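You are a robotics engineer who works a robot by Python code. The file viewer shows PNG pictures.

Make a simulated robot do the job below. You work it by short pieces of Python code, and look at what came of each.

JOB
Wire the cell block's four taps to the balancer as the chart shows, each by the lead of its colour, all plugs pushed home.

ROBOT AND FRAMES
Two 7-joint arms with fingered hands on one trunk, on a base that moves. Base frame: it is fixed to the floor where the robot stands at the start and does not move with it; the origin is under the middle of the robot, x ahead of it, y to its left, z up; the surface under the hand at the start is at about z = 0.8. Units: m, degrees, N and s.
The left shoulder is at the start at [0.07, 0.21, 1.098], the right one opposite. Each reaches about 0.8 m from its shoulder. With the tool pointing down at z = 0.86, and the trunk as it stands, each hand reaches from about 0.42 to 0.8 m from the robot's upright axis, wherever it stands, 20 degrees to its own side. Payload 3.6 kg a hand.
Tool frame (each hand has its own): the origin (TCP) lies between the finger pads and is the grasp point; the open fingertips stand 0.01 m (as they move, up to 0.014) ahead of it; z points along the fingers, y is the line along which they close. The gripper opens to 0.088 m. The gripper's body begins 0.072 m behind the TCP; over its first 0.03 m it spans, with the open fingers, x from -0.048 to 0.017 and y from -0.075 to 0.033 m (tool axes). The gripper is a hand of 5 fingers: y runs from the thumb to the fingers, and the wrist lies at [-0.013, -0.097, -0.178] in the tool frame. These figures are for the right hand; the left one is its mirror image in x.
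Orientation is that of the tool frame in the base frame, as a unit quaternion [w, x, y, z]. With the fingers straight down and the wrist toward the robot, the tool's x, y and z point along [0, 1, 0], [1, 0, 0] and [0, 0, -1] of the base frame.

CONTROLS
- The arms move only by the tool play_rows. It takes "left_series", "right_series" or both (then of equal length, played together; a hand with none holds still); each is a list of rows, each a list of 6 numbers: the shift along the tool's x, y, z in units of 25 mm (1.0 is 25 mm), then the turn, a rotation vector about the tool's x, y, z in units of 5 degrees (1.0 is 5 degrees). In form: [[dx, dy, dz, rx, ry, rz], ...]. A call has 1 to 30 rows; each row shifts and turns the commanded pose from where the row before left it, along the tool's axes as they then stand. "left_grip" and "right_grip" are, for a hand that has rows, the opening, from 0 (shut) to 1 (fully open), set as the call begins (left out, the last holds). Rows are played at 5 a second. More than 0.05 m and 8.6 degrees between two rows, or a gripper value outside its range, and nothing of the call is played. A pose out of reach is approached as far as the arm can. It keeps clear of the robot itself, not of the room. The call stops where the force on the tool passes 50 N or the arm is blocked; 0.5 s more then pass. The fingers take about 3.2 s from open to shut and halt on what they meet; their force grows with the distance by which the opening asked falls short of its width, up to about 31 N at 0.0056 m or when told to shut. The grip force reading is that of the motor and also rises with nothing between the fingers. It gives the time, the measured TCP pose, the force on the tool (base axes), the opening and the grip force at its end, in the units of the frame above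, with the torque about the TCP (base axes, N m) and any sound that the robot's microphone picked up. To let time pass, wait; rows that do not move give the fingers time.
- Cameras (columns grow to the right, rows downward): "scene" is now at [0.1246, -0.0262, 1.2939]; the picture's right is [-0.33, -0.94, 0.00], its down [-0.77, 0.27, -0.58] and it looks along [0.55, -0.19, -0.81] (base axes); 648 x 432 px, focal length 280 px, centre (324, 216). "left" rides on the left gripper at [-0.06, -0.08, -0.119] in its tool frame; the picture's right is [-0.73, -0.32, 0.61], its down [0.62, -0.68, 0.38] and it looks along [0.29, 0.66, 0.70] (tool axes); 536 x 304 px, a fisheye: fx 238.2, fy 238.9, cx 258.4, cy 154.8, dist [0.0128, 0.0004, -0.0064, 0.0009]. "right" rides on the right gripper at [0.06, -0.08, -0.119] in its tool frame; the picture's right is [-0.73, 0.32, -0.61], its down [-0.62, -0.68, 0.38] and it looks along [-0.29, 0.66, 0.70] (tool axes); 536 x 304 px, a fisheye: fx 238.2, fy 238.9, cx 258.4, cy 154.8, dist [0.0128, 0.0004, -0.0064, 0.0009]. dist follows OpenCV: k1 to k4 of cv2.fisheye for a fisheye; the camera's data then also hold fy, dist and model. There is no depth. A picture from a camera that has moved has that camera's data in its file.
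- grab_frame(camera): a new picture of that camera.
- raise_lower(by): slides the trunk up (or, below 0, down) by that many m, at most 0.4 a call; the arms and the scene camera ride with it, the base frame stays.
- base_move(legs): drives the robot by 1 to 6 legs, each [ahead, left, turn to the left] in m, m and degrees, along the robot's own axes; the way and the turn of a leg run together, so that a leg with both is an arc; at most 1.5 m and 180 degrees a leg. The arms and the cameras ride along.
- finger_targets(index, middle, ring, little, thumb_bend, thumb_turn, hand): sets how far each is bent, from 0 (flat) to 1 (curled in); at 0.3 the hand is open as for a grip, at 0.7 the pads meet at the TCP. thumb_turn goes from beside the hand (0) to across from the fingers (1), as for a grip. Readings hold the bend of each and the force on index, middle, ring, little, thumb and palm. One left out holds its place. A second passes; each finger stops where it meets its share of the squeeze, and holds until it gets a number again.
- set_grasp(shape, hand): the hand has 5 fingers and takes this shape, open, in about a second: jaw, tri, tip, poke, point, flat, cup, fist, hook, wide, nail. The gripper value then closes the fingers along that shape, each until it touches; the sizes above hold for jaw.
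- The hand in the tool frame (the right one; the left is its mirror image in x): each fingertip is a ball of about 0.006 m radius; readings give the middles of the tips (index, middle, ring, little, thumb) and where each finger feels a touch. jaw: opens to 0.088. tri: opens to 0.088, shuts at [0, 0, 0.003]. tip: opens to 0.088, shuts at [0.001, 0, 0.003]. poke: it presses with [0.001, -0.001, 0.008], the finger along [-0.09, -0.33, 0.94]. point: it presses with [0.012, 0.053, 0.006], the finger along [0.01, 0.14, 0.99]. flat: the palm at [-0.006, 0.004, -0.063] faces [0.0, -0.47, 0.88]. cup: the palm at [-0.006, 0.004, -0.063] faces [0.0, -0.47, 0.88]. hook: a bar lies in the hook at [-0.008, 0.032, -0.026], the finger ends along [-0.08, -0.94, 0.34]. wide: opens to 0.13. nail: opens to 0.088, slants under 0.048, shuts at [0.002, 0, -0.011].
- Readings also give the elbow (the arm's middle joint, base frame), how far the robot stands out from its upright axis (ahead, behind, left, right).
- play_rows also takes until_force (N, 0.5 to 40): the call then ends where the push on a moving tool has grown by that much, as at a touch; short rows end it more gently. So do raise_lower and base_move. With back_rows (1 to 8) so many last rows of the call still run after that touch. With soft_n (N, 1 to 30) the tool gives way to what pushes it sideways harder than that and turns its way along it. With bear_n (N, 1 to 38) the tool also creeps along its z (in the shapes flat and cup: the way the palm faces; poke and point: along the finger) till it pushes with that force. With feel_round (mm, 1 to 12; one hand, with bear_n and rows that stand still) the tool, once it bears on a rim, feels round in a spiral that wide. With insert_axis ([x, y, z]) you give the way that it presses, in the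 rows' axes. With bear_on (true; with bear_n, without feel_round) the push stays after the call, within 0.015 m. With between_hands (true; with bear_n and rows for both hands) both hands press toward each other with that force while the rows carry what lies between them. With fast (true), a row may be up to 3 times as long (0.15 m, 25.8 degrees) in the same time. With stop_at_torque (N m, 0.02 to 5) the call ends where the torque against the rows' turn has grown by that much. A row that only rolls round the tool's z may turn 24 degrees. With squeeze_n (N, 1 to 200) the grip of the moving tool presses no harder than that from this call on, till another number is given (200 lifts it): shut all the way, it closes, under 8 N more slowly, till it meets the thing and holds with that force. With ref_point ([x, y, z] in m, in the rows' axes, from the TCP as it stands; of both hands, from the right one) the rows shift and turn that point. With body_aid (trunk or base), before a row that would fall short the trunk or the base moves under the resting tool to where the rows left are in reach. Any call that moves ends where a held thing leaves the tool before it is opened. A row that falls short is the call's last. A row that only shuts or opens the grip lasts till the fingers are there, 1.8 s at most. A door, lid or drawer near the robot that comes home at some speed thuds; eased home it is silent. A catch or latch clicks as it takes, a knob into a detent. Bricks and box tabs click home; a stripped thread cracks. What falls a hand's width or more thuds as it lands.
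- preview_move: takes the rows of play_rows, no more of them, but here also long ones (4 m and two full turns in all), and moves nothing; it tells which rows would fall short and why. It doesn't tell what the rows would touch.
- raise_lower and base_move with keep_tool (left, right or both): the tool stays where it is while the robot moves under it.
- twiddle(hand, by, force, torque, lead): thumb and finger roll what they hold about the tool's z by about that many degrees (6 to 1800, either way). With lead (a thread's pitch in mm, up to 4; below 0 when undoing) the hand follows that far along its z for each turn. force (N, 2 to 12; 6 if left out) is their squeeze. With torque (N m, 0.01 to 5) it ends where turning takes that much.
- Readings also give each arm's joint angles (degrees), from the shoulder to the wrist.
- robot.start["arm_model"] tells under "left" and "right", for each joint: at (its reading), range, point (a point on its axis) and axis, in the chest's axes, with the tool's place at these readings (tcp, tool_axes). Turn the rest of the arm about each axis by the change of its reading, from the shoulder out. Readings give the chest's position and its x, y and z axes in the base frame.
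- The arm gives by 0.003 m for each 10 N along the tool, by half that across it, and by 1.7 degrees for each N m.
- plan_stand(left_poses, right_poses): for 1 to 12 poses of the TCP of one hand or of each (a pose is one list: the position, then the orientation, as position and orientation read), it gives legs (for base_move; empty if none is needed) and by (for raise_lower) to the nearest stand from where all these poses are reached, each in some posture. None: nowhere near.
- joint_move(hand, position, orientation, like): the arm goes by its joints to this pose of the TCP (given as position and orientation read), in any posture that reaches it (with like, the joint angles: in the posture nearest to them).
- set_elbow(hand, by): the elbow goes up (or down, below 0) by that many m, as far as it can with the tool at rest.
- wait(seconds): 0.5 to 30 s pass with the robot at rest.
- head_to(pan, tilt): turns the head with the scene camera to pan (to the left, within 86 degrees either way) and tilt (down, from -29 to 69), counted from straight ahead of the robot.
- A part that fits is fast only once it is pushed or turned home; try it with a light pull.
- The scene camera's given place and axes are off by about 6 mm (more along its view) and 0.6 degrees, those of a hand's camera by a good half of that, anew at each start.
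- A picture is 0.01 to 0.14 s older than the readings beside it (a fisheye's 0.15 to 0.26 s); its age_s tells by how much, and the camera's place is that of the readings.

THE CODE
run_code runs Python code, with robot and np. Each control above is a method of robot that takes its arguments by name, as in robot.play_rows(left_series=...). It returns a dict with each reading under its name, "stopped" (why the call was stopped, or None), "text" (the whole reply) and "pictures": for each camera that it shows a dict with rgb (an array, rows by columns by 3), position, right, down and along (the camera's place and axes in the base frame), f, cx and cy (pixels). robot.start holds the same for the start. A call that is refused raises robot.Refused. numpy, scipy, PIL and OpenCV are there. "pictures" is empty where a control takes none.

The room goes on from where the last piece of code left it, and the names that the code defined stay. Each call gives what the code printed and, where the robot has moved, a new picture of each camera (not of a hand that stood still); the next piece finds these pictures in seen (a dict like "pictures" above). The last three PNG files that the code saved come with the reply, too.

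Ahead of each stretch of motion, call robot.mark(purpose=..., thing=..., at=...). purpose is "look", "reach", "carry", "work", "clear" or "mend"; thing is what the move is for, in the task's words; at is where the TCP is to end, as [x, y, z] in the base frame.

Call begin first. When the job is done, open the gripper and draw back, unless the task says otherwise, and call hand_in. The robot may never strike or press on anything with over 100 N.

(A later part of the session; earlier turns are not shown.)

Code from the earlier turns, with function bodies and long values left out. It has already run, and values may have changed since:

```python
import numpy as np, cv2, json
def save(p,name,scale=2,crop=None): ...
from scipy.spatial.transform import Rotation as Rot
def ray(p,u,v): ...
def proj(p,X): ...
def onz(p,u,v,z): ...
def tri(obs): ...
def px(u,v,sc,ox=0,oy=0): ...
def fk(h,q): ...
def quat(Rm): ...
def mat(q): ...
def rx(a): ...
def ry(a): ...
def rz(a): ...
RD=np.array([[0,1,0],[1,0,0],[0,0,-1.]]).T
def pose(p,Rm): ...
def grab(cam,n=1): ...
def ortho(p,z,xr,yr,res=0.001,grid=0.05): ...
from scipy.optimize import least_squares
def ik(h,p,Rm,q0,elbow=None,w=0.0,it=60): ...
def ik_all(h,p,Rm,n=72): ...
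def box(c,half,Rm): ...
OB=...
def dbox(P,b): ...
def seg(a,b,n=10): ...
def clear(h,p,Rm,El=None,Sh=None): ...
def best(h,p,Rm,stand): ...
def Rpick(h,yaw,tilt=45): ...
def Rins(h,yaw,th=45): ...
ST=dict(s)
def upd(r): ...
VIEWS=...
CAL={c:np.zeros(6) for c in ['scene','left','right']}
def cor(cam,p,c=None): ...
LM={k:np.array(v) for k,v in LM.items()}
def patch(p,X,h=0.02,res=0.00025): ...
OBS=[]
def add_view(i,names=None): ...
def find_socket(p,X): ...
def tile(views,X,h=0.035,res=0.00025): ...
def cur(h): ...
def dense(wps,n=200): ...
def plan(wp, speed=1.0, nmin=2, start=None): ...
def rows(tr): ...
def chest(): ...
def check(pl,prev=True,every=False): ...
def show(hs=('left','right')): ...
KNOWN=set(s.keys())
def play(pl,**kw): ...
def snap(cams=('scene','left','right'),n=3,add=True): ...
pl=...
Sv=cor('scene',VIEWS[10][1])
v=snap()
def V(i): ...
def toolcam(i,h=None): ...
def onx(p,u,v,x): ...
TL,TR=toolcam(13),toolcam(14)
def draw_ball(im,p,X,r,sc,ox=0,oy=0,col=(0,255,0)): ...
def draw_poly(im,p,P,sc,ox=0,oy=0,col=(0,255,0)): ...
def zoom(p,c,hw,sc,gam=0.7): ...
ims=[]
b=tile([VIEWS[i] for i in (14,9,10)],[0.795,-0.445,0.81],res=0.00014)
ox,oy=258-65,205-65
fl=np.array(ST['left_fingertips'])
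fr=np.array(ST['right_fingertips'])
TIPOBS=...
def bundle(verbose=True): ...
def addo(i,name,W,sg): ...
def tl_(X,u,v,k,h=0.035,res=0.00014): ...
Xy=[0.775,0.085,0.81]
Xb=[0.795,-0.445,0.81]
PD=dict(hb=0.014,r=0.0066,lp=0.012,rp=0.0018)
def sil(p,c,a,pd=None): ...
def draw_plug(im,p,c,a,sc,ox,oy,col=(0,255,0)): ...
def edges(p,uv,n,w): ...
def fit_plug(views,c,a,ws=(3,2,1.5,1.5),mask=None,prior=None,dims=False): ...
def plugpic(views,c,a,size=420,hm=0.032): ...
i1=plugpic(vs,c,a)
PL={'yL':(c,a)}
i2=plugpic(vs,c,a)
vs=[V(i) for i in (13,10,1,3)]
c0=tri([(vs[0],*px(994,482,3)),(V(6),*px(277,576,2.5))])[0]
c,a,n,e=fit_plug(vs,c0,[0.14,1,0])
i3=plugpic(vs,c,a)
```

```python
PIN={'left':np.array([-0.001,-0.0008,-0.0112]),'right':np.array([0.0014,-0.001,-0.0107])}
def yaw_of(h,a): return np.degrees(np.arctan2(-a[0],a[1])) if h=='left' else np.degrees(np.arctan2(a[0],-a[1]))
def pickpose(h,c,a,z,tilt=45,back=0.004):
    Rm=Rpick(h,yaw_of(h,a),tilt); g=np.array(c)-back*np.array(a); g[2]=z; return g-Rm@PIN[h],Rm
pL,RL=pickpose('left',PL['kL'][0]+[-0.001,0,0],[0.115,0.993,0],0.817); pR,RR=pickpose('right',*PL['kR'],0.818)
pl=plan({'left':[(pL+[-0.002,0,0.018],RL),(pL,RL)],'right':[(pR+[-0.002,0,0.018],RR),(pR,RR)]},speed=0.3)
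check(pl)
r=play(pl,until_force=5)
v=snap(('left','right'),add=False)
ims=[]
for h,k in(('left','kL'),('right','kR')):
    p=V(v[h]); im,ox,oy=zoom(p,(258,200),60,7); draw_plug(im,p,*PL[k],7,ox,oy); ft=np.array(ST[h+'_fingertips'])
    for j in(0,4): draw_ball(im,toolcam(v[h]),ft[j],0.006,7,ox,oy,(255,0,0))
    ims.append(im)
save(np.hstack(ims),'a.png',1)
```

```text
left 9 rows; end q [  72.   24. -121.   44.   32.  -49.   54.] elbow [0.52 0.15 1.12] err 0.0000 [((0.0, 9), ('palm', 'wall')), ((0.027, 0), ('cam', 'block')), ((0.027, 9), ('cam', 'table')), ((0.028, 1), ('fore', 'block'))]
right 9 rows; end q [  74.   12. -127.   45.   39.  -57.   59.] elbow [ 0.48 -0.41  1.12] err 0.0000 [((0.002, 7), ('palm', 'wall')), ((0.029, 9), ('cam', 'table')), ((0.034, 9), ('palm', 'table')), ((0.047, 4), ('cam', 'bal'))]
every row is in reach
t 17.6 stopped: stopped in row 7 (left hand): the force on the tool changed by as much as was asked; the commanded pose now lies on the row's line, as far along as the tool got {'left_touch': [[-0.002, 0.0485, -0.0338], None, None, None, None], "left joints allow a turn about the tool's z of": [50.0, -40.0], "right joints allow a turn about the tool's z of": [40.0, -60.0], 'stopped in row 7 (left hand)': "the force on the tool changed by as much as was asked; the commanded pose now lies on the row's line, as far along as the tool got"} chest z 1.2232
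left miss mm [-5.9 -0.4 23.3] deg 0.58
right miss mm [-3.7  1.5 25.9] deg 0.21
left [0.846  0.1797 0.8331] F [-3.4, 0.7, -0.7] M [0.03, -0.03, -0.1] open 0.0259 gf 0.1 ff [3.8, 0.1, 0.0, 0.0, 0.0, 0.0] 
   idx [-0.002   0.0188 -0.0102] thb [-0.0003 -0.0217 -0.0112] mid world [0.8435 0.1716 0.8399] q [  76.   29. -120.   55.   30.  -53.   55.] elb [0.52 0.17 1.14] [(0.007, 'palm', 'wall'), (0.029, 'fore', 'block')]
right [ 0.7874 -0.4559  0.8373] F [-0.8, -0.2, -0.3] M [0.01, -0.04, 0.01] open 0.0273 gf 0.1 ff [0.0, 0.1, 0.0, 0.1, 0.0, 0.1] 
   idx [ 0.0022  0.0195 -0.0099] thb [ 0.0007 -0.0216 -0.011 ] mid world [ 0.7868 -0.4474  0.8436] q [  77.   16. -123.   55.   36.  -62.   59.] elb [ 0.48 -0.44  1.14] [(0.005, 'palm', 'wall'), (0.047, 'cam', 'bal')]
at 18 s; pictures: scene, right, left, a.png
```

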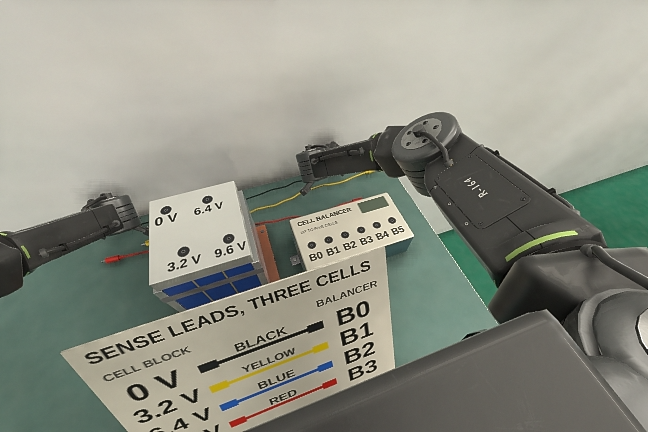

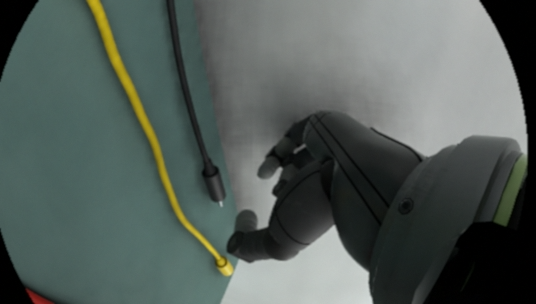

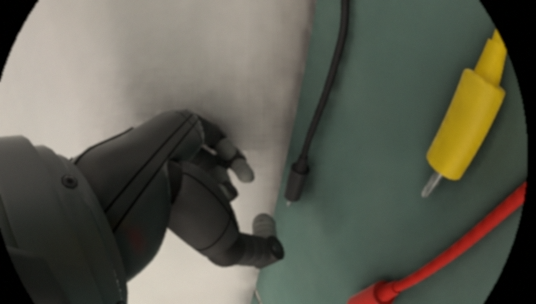

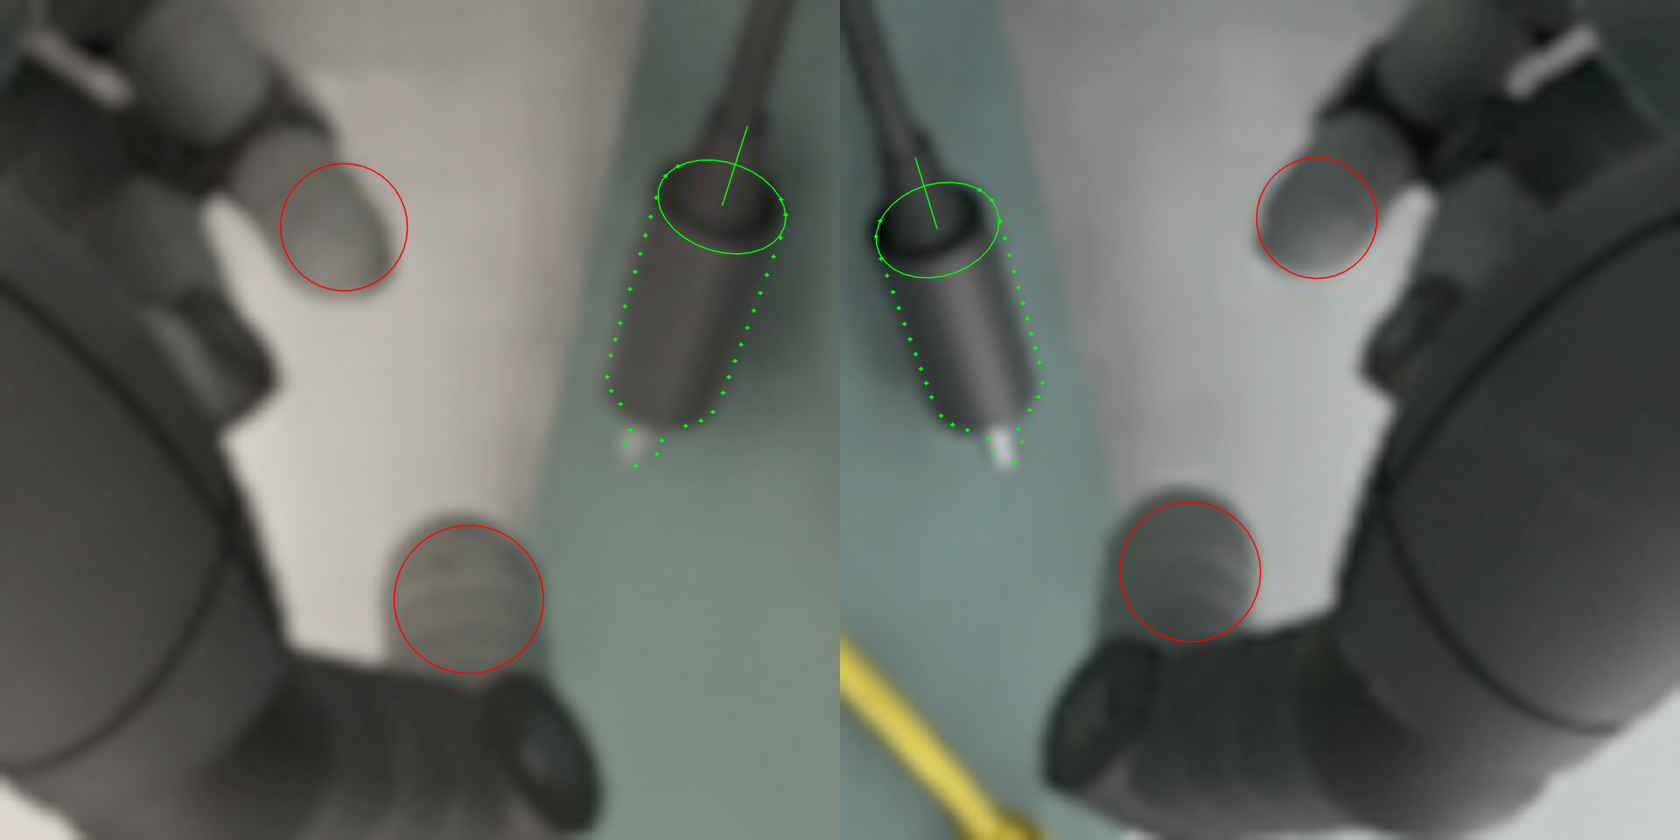

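```python
p,Rm=cur('left'); W=p+Rm@np.array([-0.002,0.0485,-0.0338]); print('wall pt',W)
OB['wall']=box(W+rz(-5.3)@[0.1,0,0.2],[0.1,2,1],rz(-5.3))
KNOWN|={"left joints allow a turn about the tool's z of","right joints allow a turn about the tool's z of"}
pL,RL=pickpose('left',PL['kL'][0]+[-0.0125,0.001,0],[0.115,0.993,0],0.816); pR,RR=pickpose('right',PL['kR'][0]+[-0.009,0,0],PL['kR'][1],0.817)
pl=plan({'left':[(pL+[0,0,0.019],RL),(pL,RL)],'right':[(pR+[0,0,0.021],RR),(pR,RR)]},speed=0.18)
r=play(pl,until_force=5,left_grip=0.044/0.088,right_grip=0.04/0.088)
def look_pinch(items,sc=7,hw=60):
    v=snap(tuple(h for h,k in items),add=False); ims=[]
    for h,k in items:
        p=V(v[h]); im,ox,oy=zoom(p,(258,200),hw,sc); ft=np.array(ST[h+'_fingertips'])
        if k: draw_plug(im,p,*PL[k],sc,ox,oy)
        for j in(0,4): draw_ball(im,toolcam(v[h]),ft[j],0.006,sc,ox,oy,(255,0,0))
        ims.append(im)
    save(np.hstack(ims),'a.png',1); return v
v=look_pinch((('left','kL'),('right','kR')),5)
```

```text
wall pt [0.891  0.1488 0.856 ]
t 18.5 stopped: stopped in row 2 (left hand): the force on the tool changed by as much as was asked; the commanded pose now lies on the row's line, as far along as the tool got {'left_touch': [[-0.0019, 0.0545, -0.0364], None, None, None, None], 'right_touch': [[0.002, 0.0529, -0.0362], None, None, None, None], 'stopped in row 2 (left hand)': "the force on the tool changed by as much as was asked; the commanded pose now lies on the row's line, as far along as the tool got"} chest z 1.223
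left miss mm [-0.3  2.1 21.5] deg 0.42
right miss mm [ 4.3  0.6 27. ] deg 0.20
left [0.8401 0.1832 0.8303] F [-14.7, 4.3, -2.5] M [0.01, -0.2, -0.29] open 0.0435 gf 0.0 ff [13.9, 0.0, 0.0, 0.1, 0.0, 0.0] 
   idx [ 0.0001  0.0285 -0.0111] thb [-0.0005 -0.0293 -0.0111] mid world [0.8387 0.1753 0.838 ] q [  76.   29. -120.   55.   30.  -53.   56.] elb [0.51 0.17 1.14] [(0.015, 'palm', 'wall'), (0.031, 'cam', 'block')]
right [ 0.7864 -0.4568  0.8374] F [-4.0, 0.5, -1.2] M [-0.03, -0.03, 0.11] open 0.039 gf 0.1 ff [4.0, 0.1, 0.0, 0.0, 0.1, 0.1] 
   idx [ 0.001   0.0252 -0.0105] thb [ 0.0002 -0.0272 -0.0109] mid world [ 0.7858 -0.4488  0.8445] q [  77.   16. -123.   54.   36.  -62.   59.] elb [ 0.48 -0.44  1.14] [(0.01, 'palm', 'wall'), (0.045, 'cam', 'bal')]
at 19 s; pictures: scene, right, left, a.png
```

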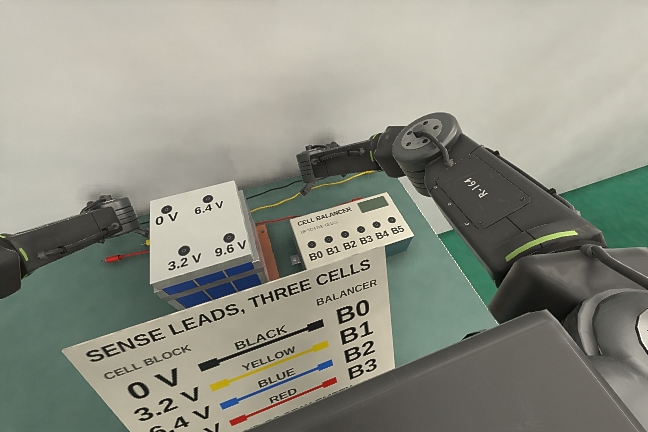

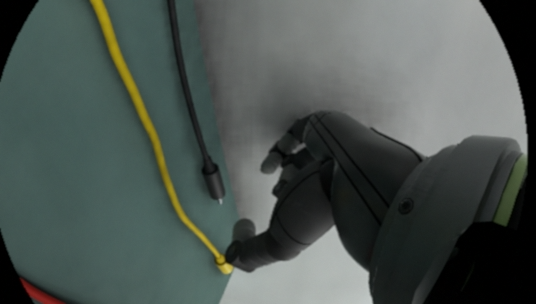

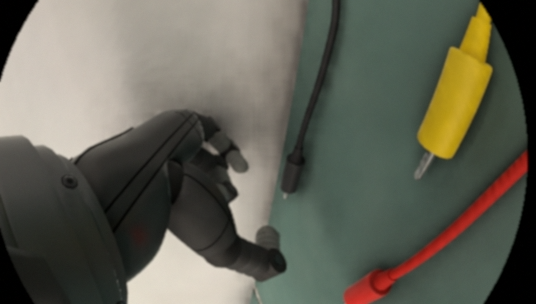

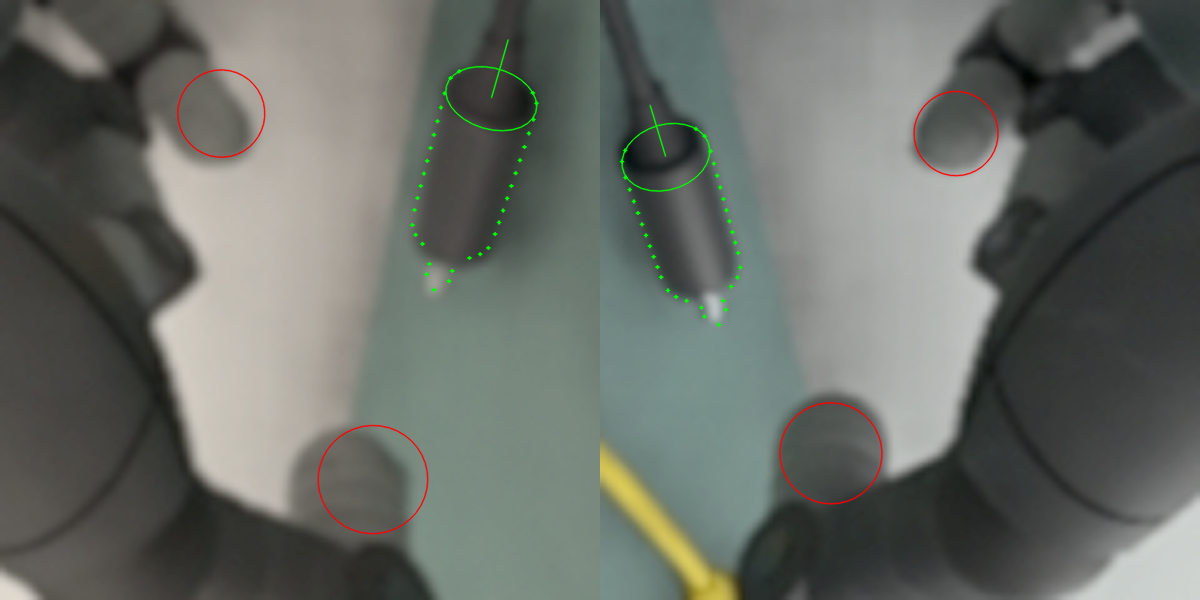

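```python
robot.mark(purpose='mend',thing='knuckles off the wall, on to the black plugs',at=[0.837,0.182,0.82])
(p1,R1_),(p2,R2_)=cur('left'),cur('right')
pl=plan({'left':[(p1+[-0.005,0,-0.001],R1_),(p1+[-0.006,-0.001,-0.012],R1_)],'right':[(p2+[-0.004,0,-0.001],R2_),(p2+[-0.0045,-0.0005,-0.016],R2_)]},speed=0.25)
r=play(pl)
v=look_pinch((('left','kL'),('right','kR')),5)
vs=[V(i) for i in (13,15,v['left'])]; print(fit_plug(vs,*PL['kL'],ws=(2,1.5)))
print(fit_plug(vs,*PL['yL'],ws=(6,4,3,2,1.5),dims=True),PD)
vs=[V(i) for i in (9,14,16,v['right'])]; print(fit_plug(vs,*PL['kR'],ws=(2,1.5)))
```

```text
t 20.1 stopped: None {'left_touch': [[-0.0016, 0.0547, -0.0384], None, None, None, None]} chest z 1.223
left miss mm [ 7.1 -2.5  2.4] deg 0.16
right miss mm [ 1.6 -0.7 -0.9] deg 0.28
left [0.8412 0.1797 0.8207] F [-2.3, -0.5, 0.9] M [-0.02, -0.1, -0.1] open 0.0445 gf 0.1 ff [2.2, 0.0, 0.1, 0.1, 0.0, 0.1] 
   idx [-0.0002  0.0287 -0.0102] thb [-0.0005 -0.0293 -0.0111] mid world [0.8399 0.172  0.828 ] q [  74.   29. -120.   54.   29.  -53.   57.] elb [0.52 0.17 1.13] [(0.014, 'palm', 'wall'), (0.028, 'cam', 'block')]
right [ 0.7835 -0.458   0.8205] F [-0.5, 0.4, 0.4] M [0.01, -0.03, 0.05] open 0.0409 gf 0.0 ff [0.0, 0.1, 0.1, 0.0, 0.0, 0.1] 
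   idx [ 0.0016  0.0255 -0.0107] thb [ 0.0002 -0.0272 -0.0109] mid world [ 0.7831 -0.4497  0.8275] q [  75.   16. -123.   53.   34.  -61.   60.] elb [ 0.48 -0.43  1.13] [(0.012, 'palm', 'wall'), (0.037, 'cam', 'table')]
(array([0.8501, 0.1744, 0.8081]), array([ 0.1078,  0.9942, -0.0003]), [33, 34, 28], 0.3722673104230069)
(array([0.7734, 0.0846, 0.8055]), array([0.0271, 0.9996, 0.0034]), [38, 35, 25], 0.32560416691300376) {'hb': np.float64(0.014403381812128933), 'r': np.float64(0.006677230365401944), 'lp': np.float64(0.01408340840223648), 'rp': 0.0018}
(array([ 0.7911, -0.4535,  0.8083]), array([-0.0408, -0.9984, -0.0392]), [28, 27, 28, 28], 0.22344977925010306)
at 20 s; pictures: scene, right, left, a.png
```

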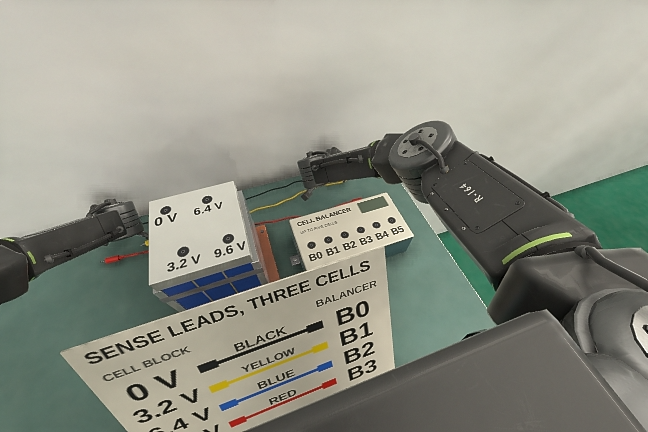

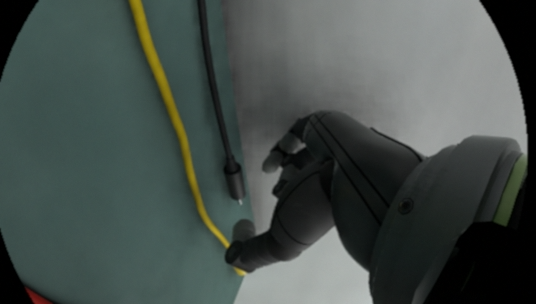

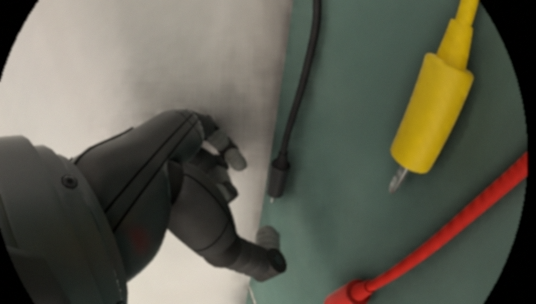

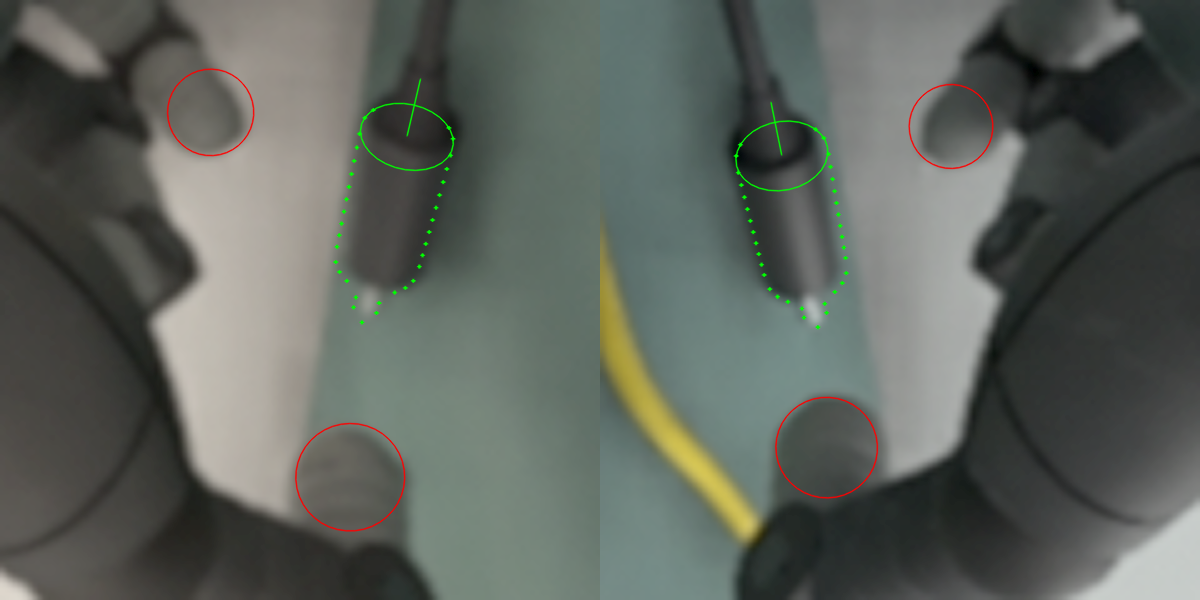

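```python
PD.update(hb=0.014,r=0.0065,lp=0.0138)
PL['kL']=(np.array([0.8505,0.175,0.8075]),np.array([0.108,0.994,0])); PL['kR']=(np.array([0.7911,-0.4535,0.808]),np.array([-0.05,-0.9987,0])); PL['yL']=(np.array([0.7734,0.0846,0.8065]),np.array([0.027,0.9996,0]))
p=V(v['right']); print('yellow cord',[onz(p,u,w,0.8035) for u,w in[(186,160),(195,192),(203,215)]])
def Rpick(h,yaw,tilt=45,lean=0): return rz(yaw)@ry(lean)@rx(tilt if h=='left' else -tilt)@RD
def pickpose(h,c,a,z,tilt=45,back=0.004,lean=0):
    Rm=Rpick(h,yaw_of(h,a),tilt,lean); g=np.array(c)-back*np.array(a); g[2]=z; return g-Rm@PIN[h],Rm
robot.mark(purpose='reach',thing='black lead, both plugs',at=[0.84,0.179,0.80])
pL,RL=pickpose('left',PL['kL'][0]+[-0.0125,0.001,0],PL['kL'][1],0.811); pR,RR=pickpose('right',PL['kR'][0]+[-0.004,0,0],PL['kR'][1],0.813,lean=4)
p2=cur('right')[0]
pl=plan({'left':[(pL+[0,0,0.013],RL),(pL,RL)],'right':[(pR+[-0.001,0,0.011],RR),(pR,RR)]},speed=0.2)
r=play(pl,until_force=4,right_grip=0.026/0.088)
v=look_pinch((('left','kL'),('right','kR')),6)
```

```text
yellow cord [array([ 0.7638, -0.4007,  0.8035]), array([ 0.7592, -0.422 ,  0.8035]), array([ 0.7558, -0.442 ,  0.8035])]
t 22.3 stopped: None {} chest z 1.2235
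left miss mm [-2.2  0.3 -0.5] deg 0.61
right miss mm [-1.  -0.9 -0.4] deg 0.32
left [0.8371 0.1808 0.8033] F [0.5, 0.1, 0.7] M [0.03, 0.0, -0.02] open 0.0433 gf 0.2 ff [0.0, 0.1, 0.0, 0.0, 0.0, 0.0] 
   idx [-0.0001  0.0286 -0.0107] thb [-0.0005 -0.0293 -0.0111] mid world [0.836  0.1729 0.8108] q [  72.   26. -119.   50.   29.  -53.   57.] elb [0.51 0.16 1.12] [(0.017, 'palm', 'wall'), (0.02, 'cam', 'table')]
right [ 0.7864 -0.459   0.806 ] F [0.5, 0.9, 0.2] M [-0.01, -0.01, 0.01] open 0.0261 gf 0.0 ff [0.0, 0.1, 0.1, 0.1, 0.0, 0.0] 
   idx [ 0.0018  0.0194 -0.0107] thb [ 0.0004 -0.02   -0.0124] mid world [ 0.787  -0.4501  0.8134] q [  73.   13. -121.   45.   39.  -58.   52.] elb [ 0.48 -0.42  1.12] [(0.007, 'palm', 'wall'), (0.027, 'palm', 'table')]
at 22 s; pictures: scene, right, left, a.png
```

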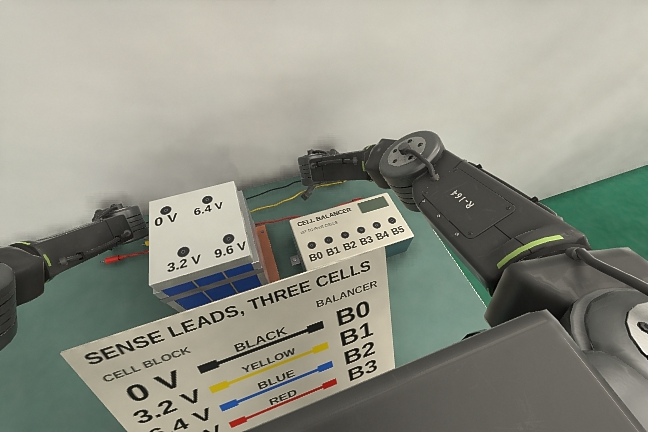

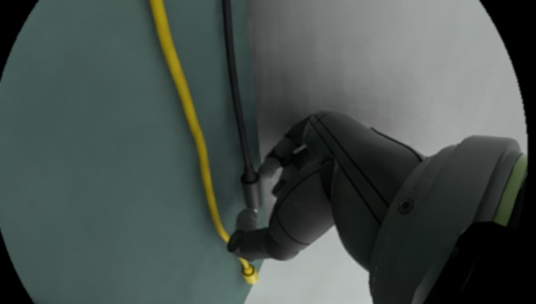

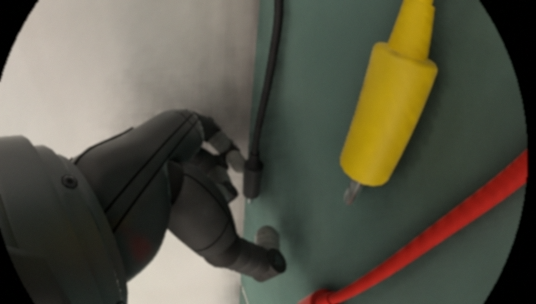

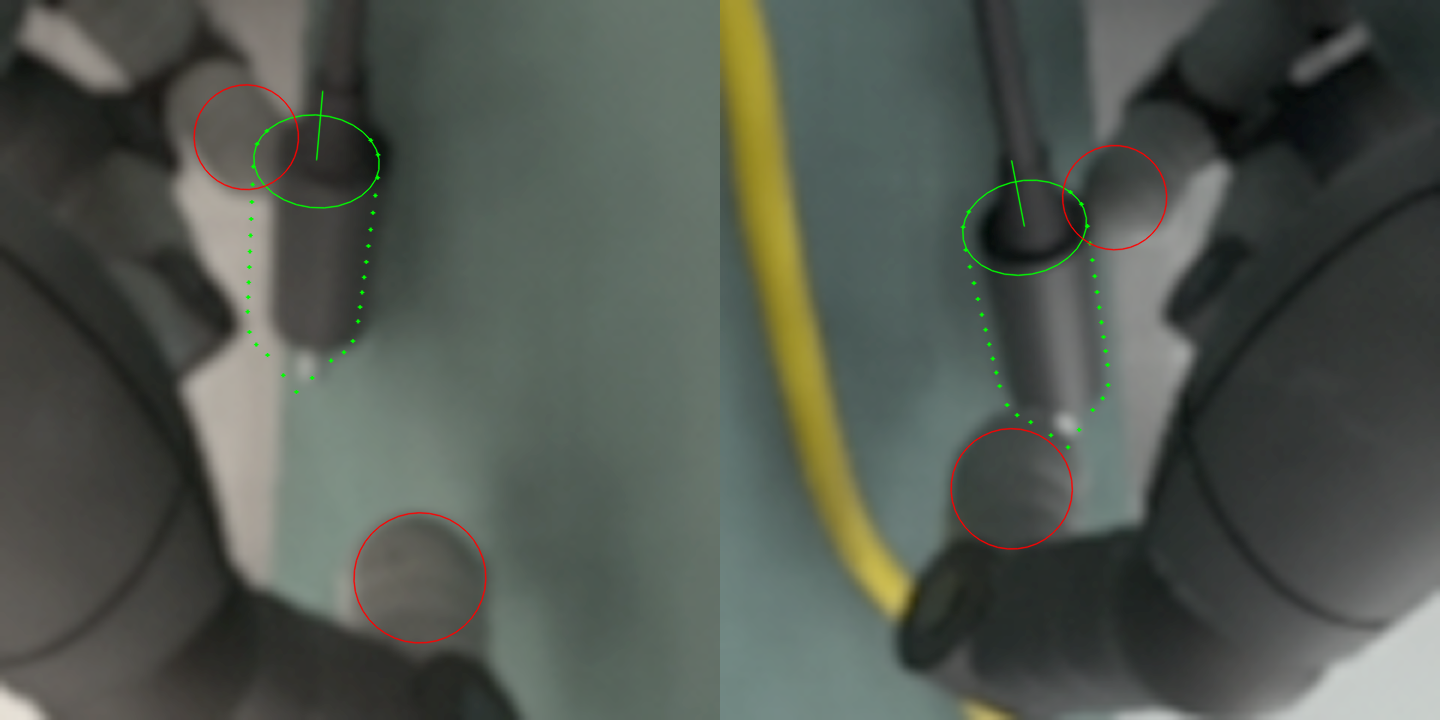

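```python
p1,Rl=cur('left')
r=play(plan({'left':[(p1+[0.007,0,-0.001],Rl),(p1+[0.0085,0,-0.011],Rl)]},speed=0.06),until_force=2.5,left_grip=0.025/0.088)
p2,Rr=cur('right')
r=play(plan({'right':[(p2+[0.001,0,-0.012],Rr)]},speed=0.06),until_force=2.5)
v=look_pinch((('left','kL'),('right','kR')),6)
```

```text
t 25.6 stopped: stopped in row 10 (left hand): the force on the tool changed by as much as was asked; the commanded pose now lies on the row's line, as far along as the tool got {'left_touch': [[-0.004, 0.0159, -0.0033], None, None, None, None], 'stopped in row 10 (left hand)': "the force on the tool changed by as much as was asked; the commanded pose now lies on the row's line, as far along as the tool got"} chest z 1.2235
left miss mm [0.7 0.5 7.7] deg 0.16
left [0.8463 0.1813 0.8   ] F [-0.6, 1.0, 1.2] M [0.0, -0.07, 0.0] open 0.0253 gf 0.1 ff [2.2, 0.1, 0.1, 0.0, 0.0, 0.1] 
   idx [-0.0019  0.0185 -0.0097] thb [-0.001  -0.0184 -0.0115] mid world [0.8455 0.1728 0.8064] q [  70.   24. -118.   44.   30.  -50.   55.] elb [0.52 0.15 1.11] [(0.008, 'palm', 'wall'), (0.017, 'cam', 'table')]
t 27.6 stopped: stopped in row 7 (right hand): the force on the tool changed by as much as was asked; the commanded pose now lies on the row's line, as far along as the tool got {'left_touch': [[-0.0042, 0.0145, -0.0039], None, None, None, None], 'right_touch': [[0.0048, 0.0153, -0.0038], None, None, None, None], 'stopped in row 7 (right hand)': "the force on the tool changed by as much as was asked; the commanded pose now lies on the row's line, as far along as the tool got"} chest z 1.2228
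right miss mm [ 1.6 -0.6  6.6] deg 0.16
right [ 0.7888 -0.4594  0.8006] F [-1.6, 0.4, 0.7] M [0.02, -0.06, 0.05] open 0.0259 gf 0.2 ff [2.3, 0.1, 0.1, 0.0, 0.0, 0.1] 
   idx [ 0.002   0.0179 -0.0107] thb [ 0.0004 -0.02   -0.0124] mid world [ 0.7887 -0.4504  0.808 ] q [  70.   13. -117.   42.   36.  -57.   50.] elb [ 0.48 -0.42  1.11] [(0.005, 'palm', 'wall'), (0.022, 'palm', 'table')]
at 28 s; pictures: scene, right, left, a.png
```

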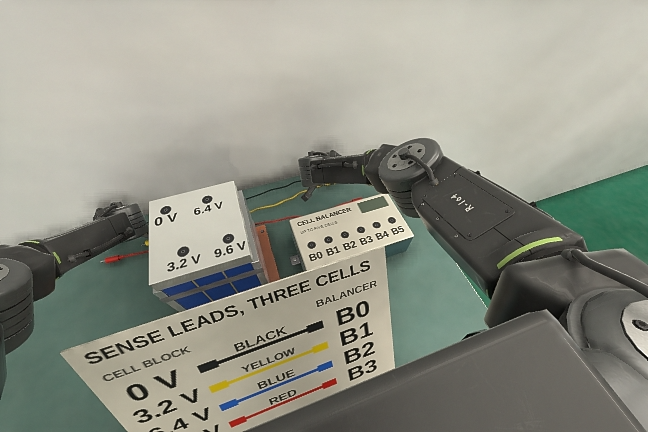

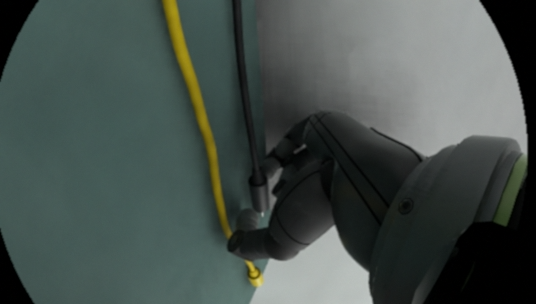

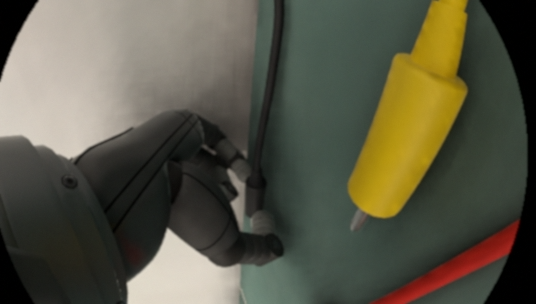

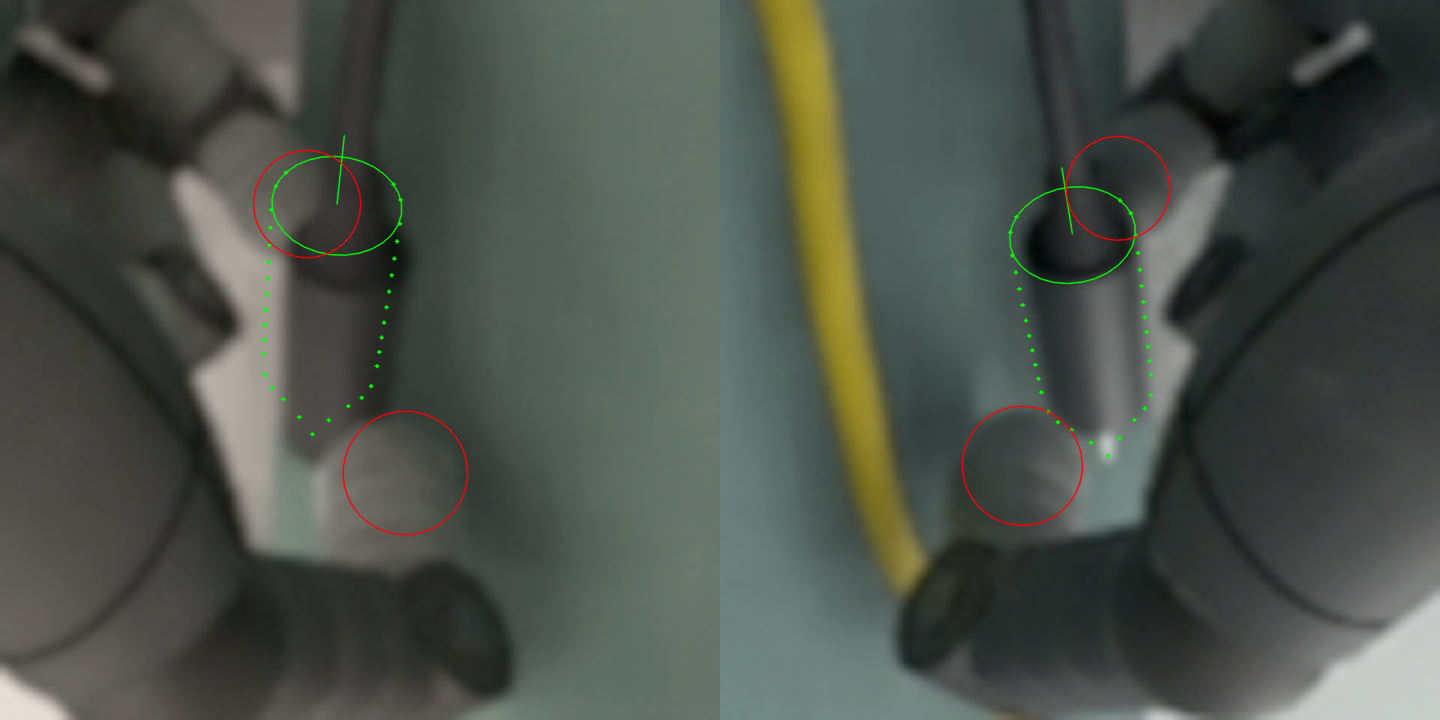

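```python
Z=[[0,0,0,0,0,0]]
r=upd(robot.play_rows(left_series=Z*2,right_series=Z*2,left_grip=0,right_grip=0,squeeze_n=10)); print(r['stopped'],r['time_s'],r.get('left_touch'),r.get('right_touch')); show()
v=look_pinch((('left',None),('right',None)),6)
```

```text
None 29.6 [[-0.0036, 0.0054, -0.0075], None, None, None, [-0.0012, -0.0074, -0.0112]] [[0.0043, 0.0068, -0.0063], None, None, None, [0.0009, -0.0084, -0.0085]]
left [0.8453 0.1816 0.8016] F [1.6, 0.2, 2.7] M [-0.03, -0.01, 0.0] open 0.0083 gf 6.4 ff [6.5, 0.0, 0.0, 0.0, 3.9, 0.0] 
   idx [-0.0027  0.0095 -0.0099] thb [-0.002  -0.0132 -0.0128] mid world [0.8425 0.1721 0.8079] q [  70.   24. -118.   45.   30.  -50.   55.] elb [0.51 0.15 1.11] [(0.009, 'palm', 'wall'), (0.018, 'cam', 'table')]
right [ 0.788  -0.4594  0.8026] F [2.2, -0.7, 3.9] M [0.02, -0.06, -0.05] open 0.0071 gf 10.2 ff [12.5, 0.0, 0.0, 0.1, 8.2, 0.0] 
   idx [ 0.0042  0.009  -0.0095] thb [ 0.002  -0.0117 -0.012 ] mid world [ 0.7875 -0.4496  0.8081] q [  70.   13. -117.   42.   36.  -58.   50.] elb [ 0.47 -0.42  1.11] [(0.005, 'palm', 'wall'), (0.024, 'palm', 'table')]
at 30 s; pictures: scene, right, left, a.png
```

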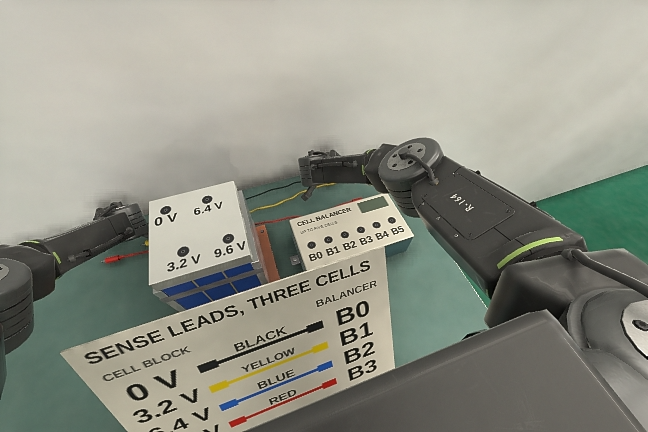

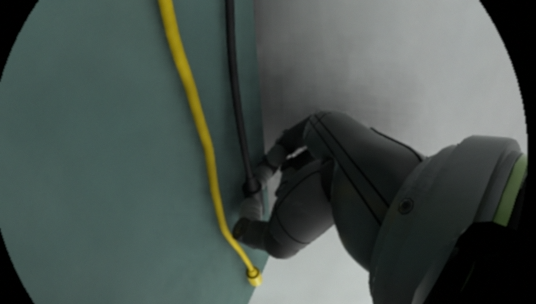

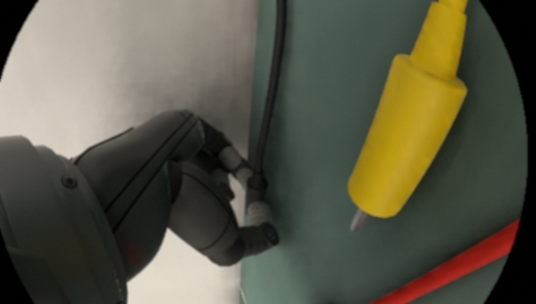

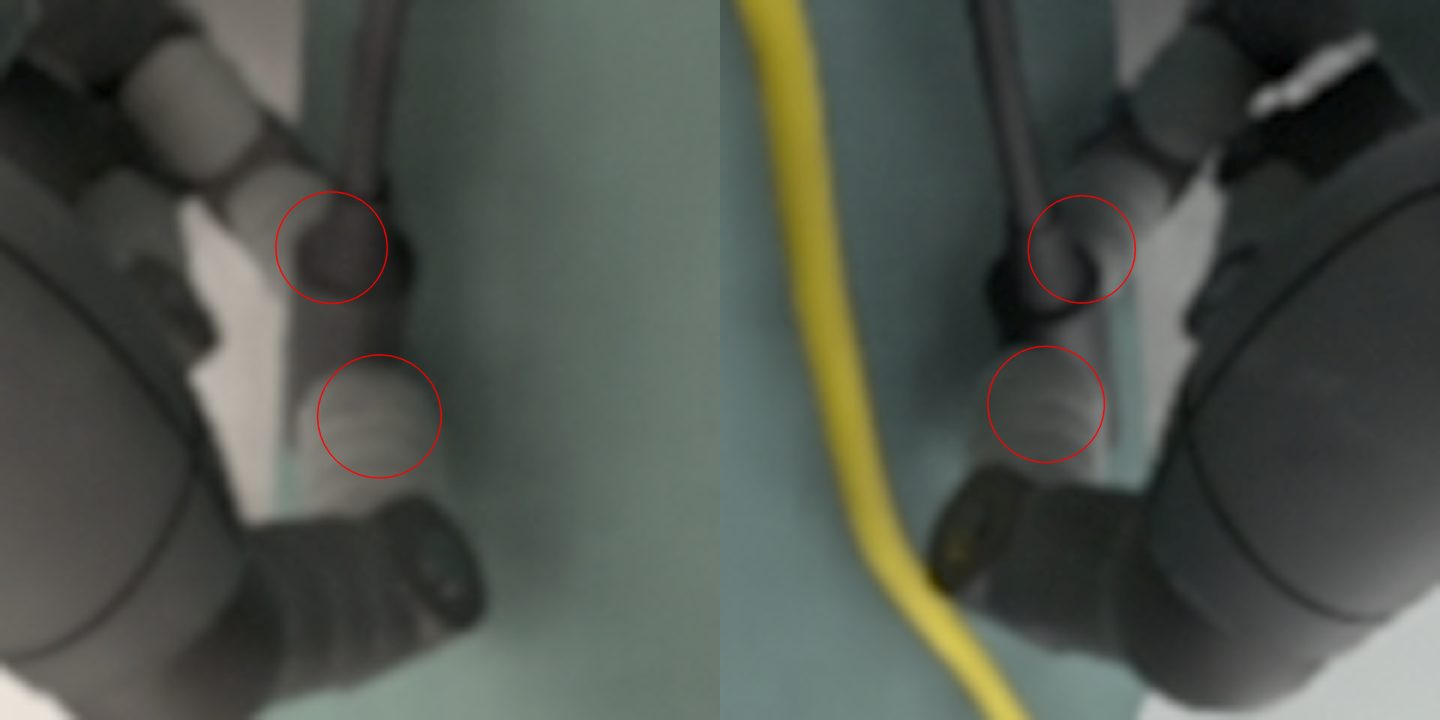

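```python
robot.mark(purpose='carry',thing='black lead to 0 V and B0',at=[0.67,-0.024,1.05])
(p1,Rl),(p2,Rr)=cur('left'),cur('right')
r=play(plan({'left':[(p1+[-0.008,0.002,0.04],Rl)],'right':[(p2+[-0.008,0.008,0.04],Rr)]},speed=0.3))
v=look_pinch((('left',None),('right',None)),6)
```

```text
t 31.4 stopped: None {'left_touch': [[-0.0028, 0.0043, -0.0099], None, None, None, [-0.0025, -0.0078, -0.0106]], 'right_touch': [[0.003, 0.0034, -0.01], None, None, None, [0.0015, -0.0085, -0.0084]]} chest z 1.2229
left miss mm [ 0.3  1.1 -0.3] deg 0.16
right miss mm [-0.4  2.2 -0.6] deg 0.35
left [0.8376 0.1847 0.8413] F [0.1, -0.2, -0.3] M [-0.01, 0.01, 0.02] open 0.0078 gf 4.6 ff [4.0, 0.0, 0.0, 0.0, 4.0, 0.2] 
   idx [-0.0038  0.0081 -0.0105] thb [-0.0021 -0.0128 -0.0105] mid world [0.8343 0.1754 0.8466] q [  76.   32. -118.   59.   29.  -57.   54.] elb [0.51 0.19 1.15] [(0.017, 'palm', 'wall'), (0.029, 'fore', 'block')]
right [ 0.7796 -0.4492  0.842 ] F [-0.3, 0.9, -0.1] M [0.03, 0.01, 0.01] open 0.0072 gf 4.5 ff [4.4, 0.0, 0.2, 0.1, 4.4, 0.1] 
   idx [ 0.0034  0.008  -0.0103] thb [ 0.0027 -0.0128 -0.0112] mid world [ 0.7781 -0.4394  0.8476] q [  76.   19. -116.   58.   35.  -66.   52.] elb [ 0.47 -0.45  1.14] [(0.015, 'palm', 'wall'), (0.044, 'cam', 'bal')]
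at 31 s; pictures: scene, right, left, a.png
```

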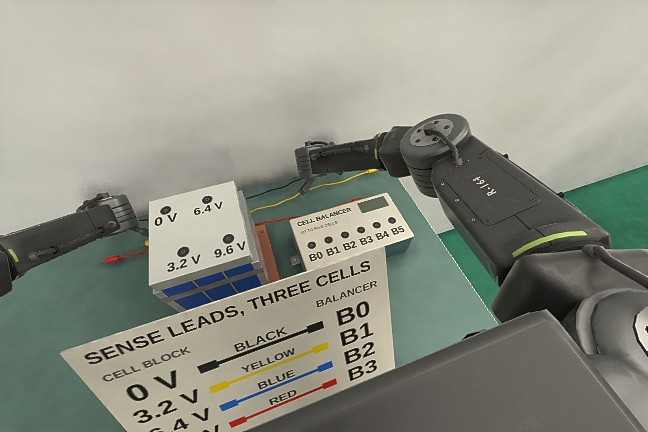

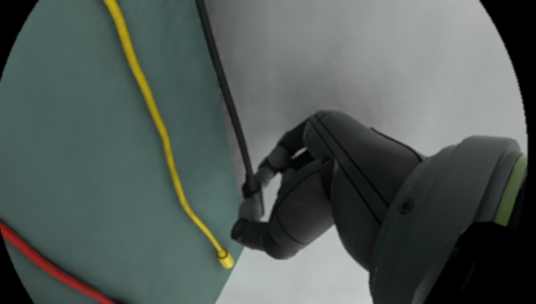

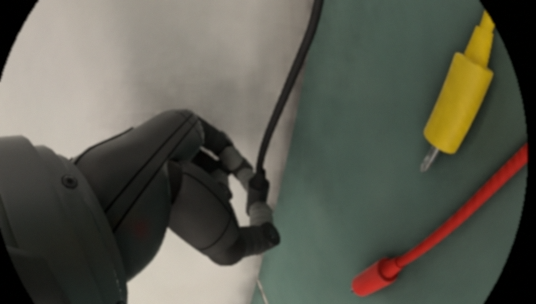

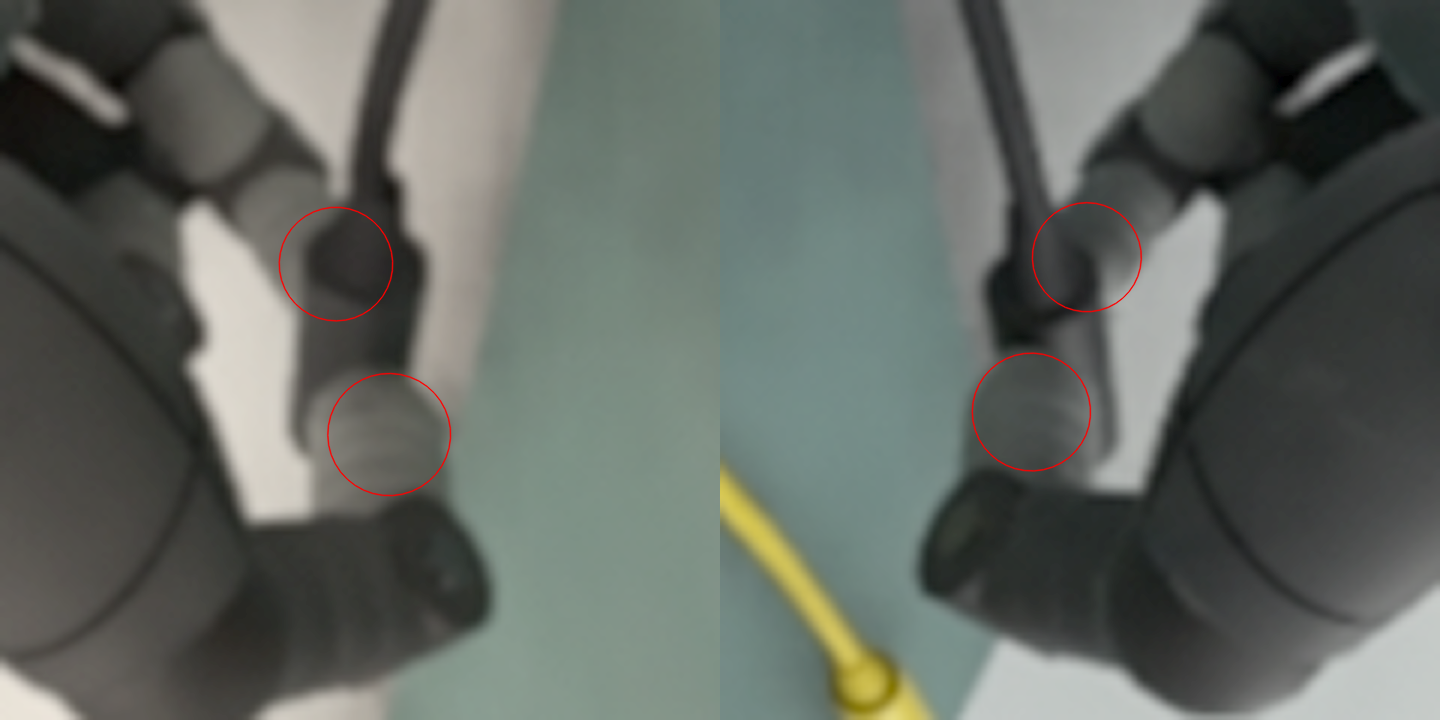

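```python
TC={'left':toolcam(v['left']),'right':toolcam(v['right'])}
def campose(h,p,Rm):
    q=dict(TC[h]); q['position']=p+Rm@q['position']
    for k in('right','down','along'): q[k]=Rm@q[k]
    return q
AX={'left':np.array([.707,0,.707]),'right':np.array([-.707,0,.707])}
HC={'left':np.array([-0.003,-0.002,-0.0105])+0.004*AX['left'],'right':np.array([0.003,-0.002,-0.0105])+0.004*AX['right']}
def inspose(h,sock,yaw,gap,off=(0,0)):
    R0=Rins(h,yaw); a=R0@AX[h]; a/=np.linalg.norm(a); w=np.cross(a,[0,0,-1.]); Rm=Rot.from_rotvec(w*np.arcsin(min(1,np.linalg.norm(w)))/max(np.linalg.norm(w),1e-9)).as_matrix()@R0
    c=LM[sock]+[off[0],off[1],gap+PD['lp']+PD['hb']]; return c-Rm@HC[h],Rm
for yl in(-10,-25,-40):
  for yr in(10,25,40):
    A=inspose('left','0V',yl,0.015); B=inspose('right','B0',yr,0.07)
    print(yl,yr,'R sees L',proj(campose('right',*B),LM['0V']+[0,0,.02]).round(),'L sees R',proj(campose('left',*A),LM['B0']+[0,0,.08]).round(),clear('right',*B)[0])
A=inspose('left','0V',-25,0.015); B=inspose('right','B0',25,0.07)
pl=plan({'left':[([0.815,0.16,0.96],Rpick('left',-10,18)),([0.76,0.07,1.06],Rpick('left',-18,-22)),A],
         'right':[([0.75,-0.41,0.92],Rpick('right',3,18)),([0.67,-0.33,0.98],Rpick('right',15,-22)),B]},speed=0.8)
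check(pl)
```

```text
-10 10 R sees L [139.  46.] L sees R [447. 230.] (0.05, 'cam', 'chart')
-10 25 R sees L [186.  31.] L sees R [447. 230.] (0.066, 'cam', 'chart')
-10 40 R sees L [233.  21.] L sees R [447. 230.] (0.086, 'cam', 'chart')
-25 10 R sees L [139.  46.] L sees R [423. 191.] (0.05, 'cam', 'chart')
-25 25 R sees L [186.  31.] L sees R [423. 191.] (0.066, 'cam', 'chart')
-25 40 R sees L [233.  21.] L sees R [423. 191.] (0.086, 'cam', 'chart')
-40 10 R sees L [139.  46.] L sees R [393. 160.] (0.05, 'cam', 'chart')
-40 25 R sees L [186.  31.] L sees R [393. 160.] (0.066, 'cam', 'chart')
-40 40 R sees L [233.  21.] L sees R [393. 160.] (0.086, 'cam', 'chart')
left 22 rows; end q [ 83.  65. -92. 106. 118. -33.  18.] elbow [0.42 0.32 1.2 ] err 0.0000 [((0.017, 0), ('palm', 'wall')), ((0.029, 0), ('fore', 'block')), ((0.029, 0), ('wrist', 'block')), ((0.03, 0), ('cam', 'block'))]
right 22 rows; end q [ 71.  63. -94. 116. 109. -25.  14.] elbow [ 0.33 -0.62  1.17] err 0.0000 [((0.015, 0), ('palm', 'wall')), ((0.044, 0), ('cam', 'bal')), ((0.059, 0), ('wrist', 'wall')), ((0.063, 0), ('palm', 'table'))]
every row is in reach
at 31 s; pictures: scene
```

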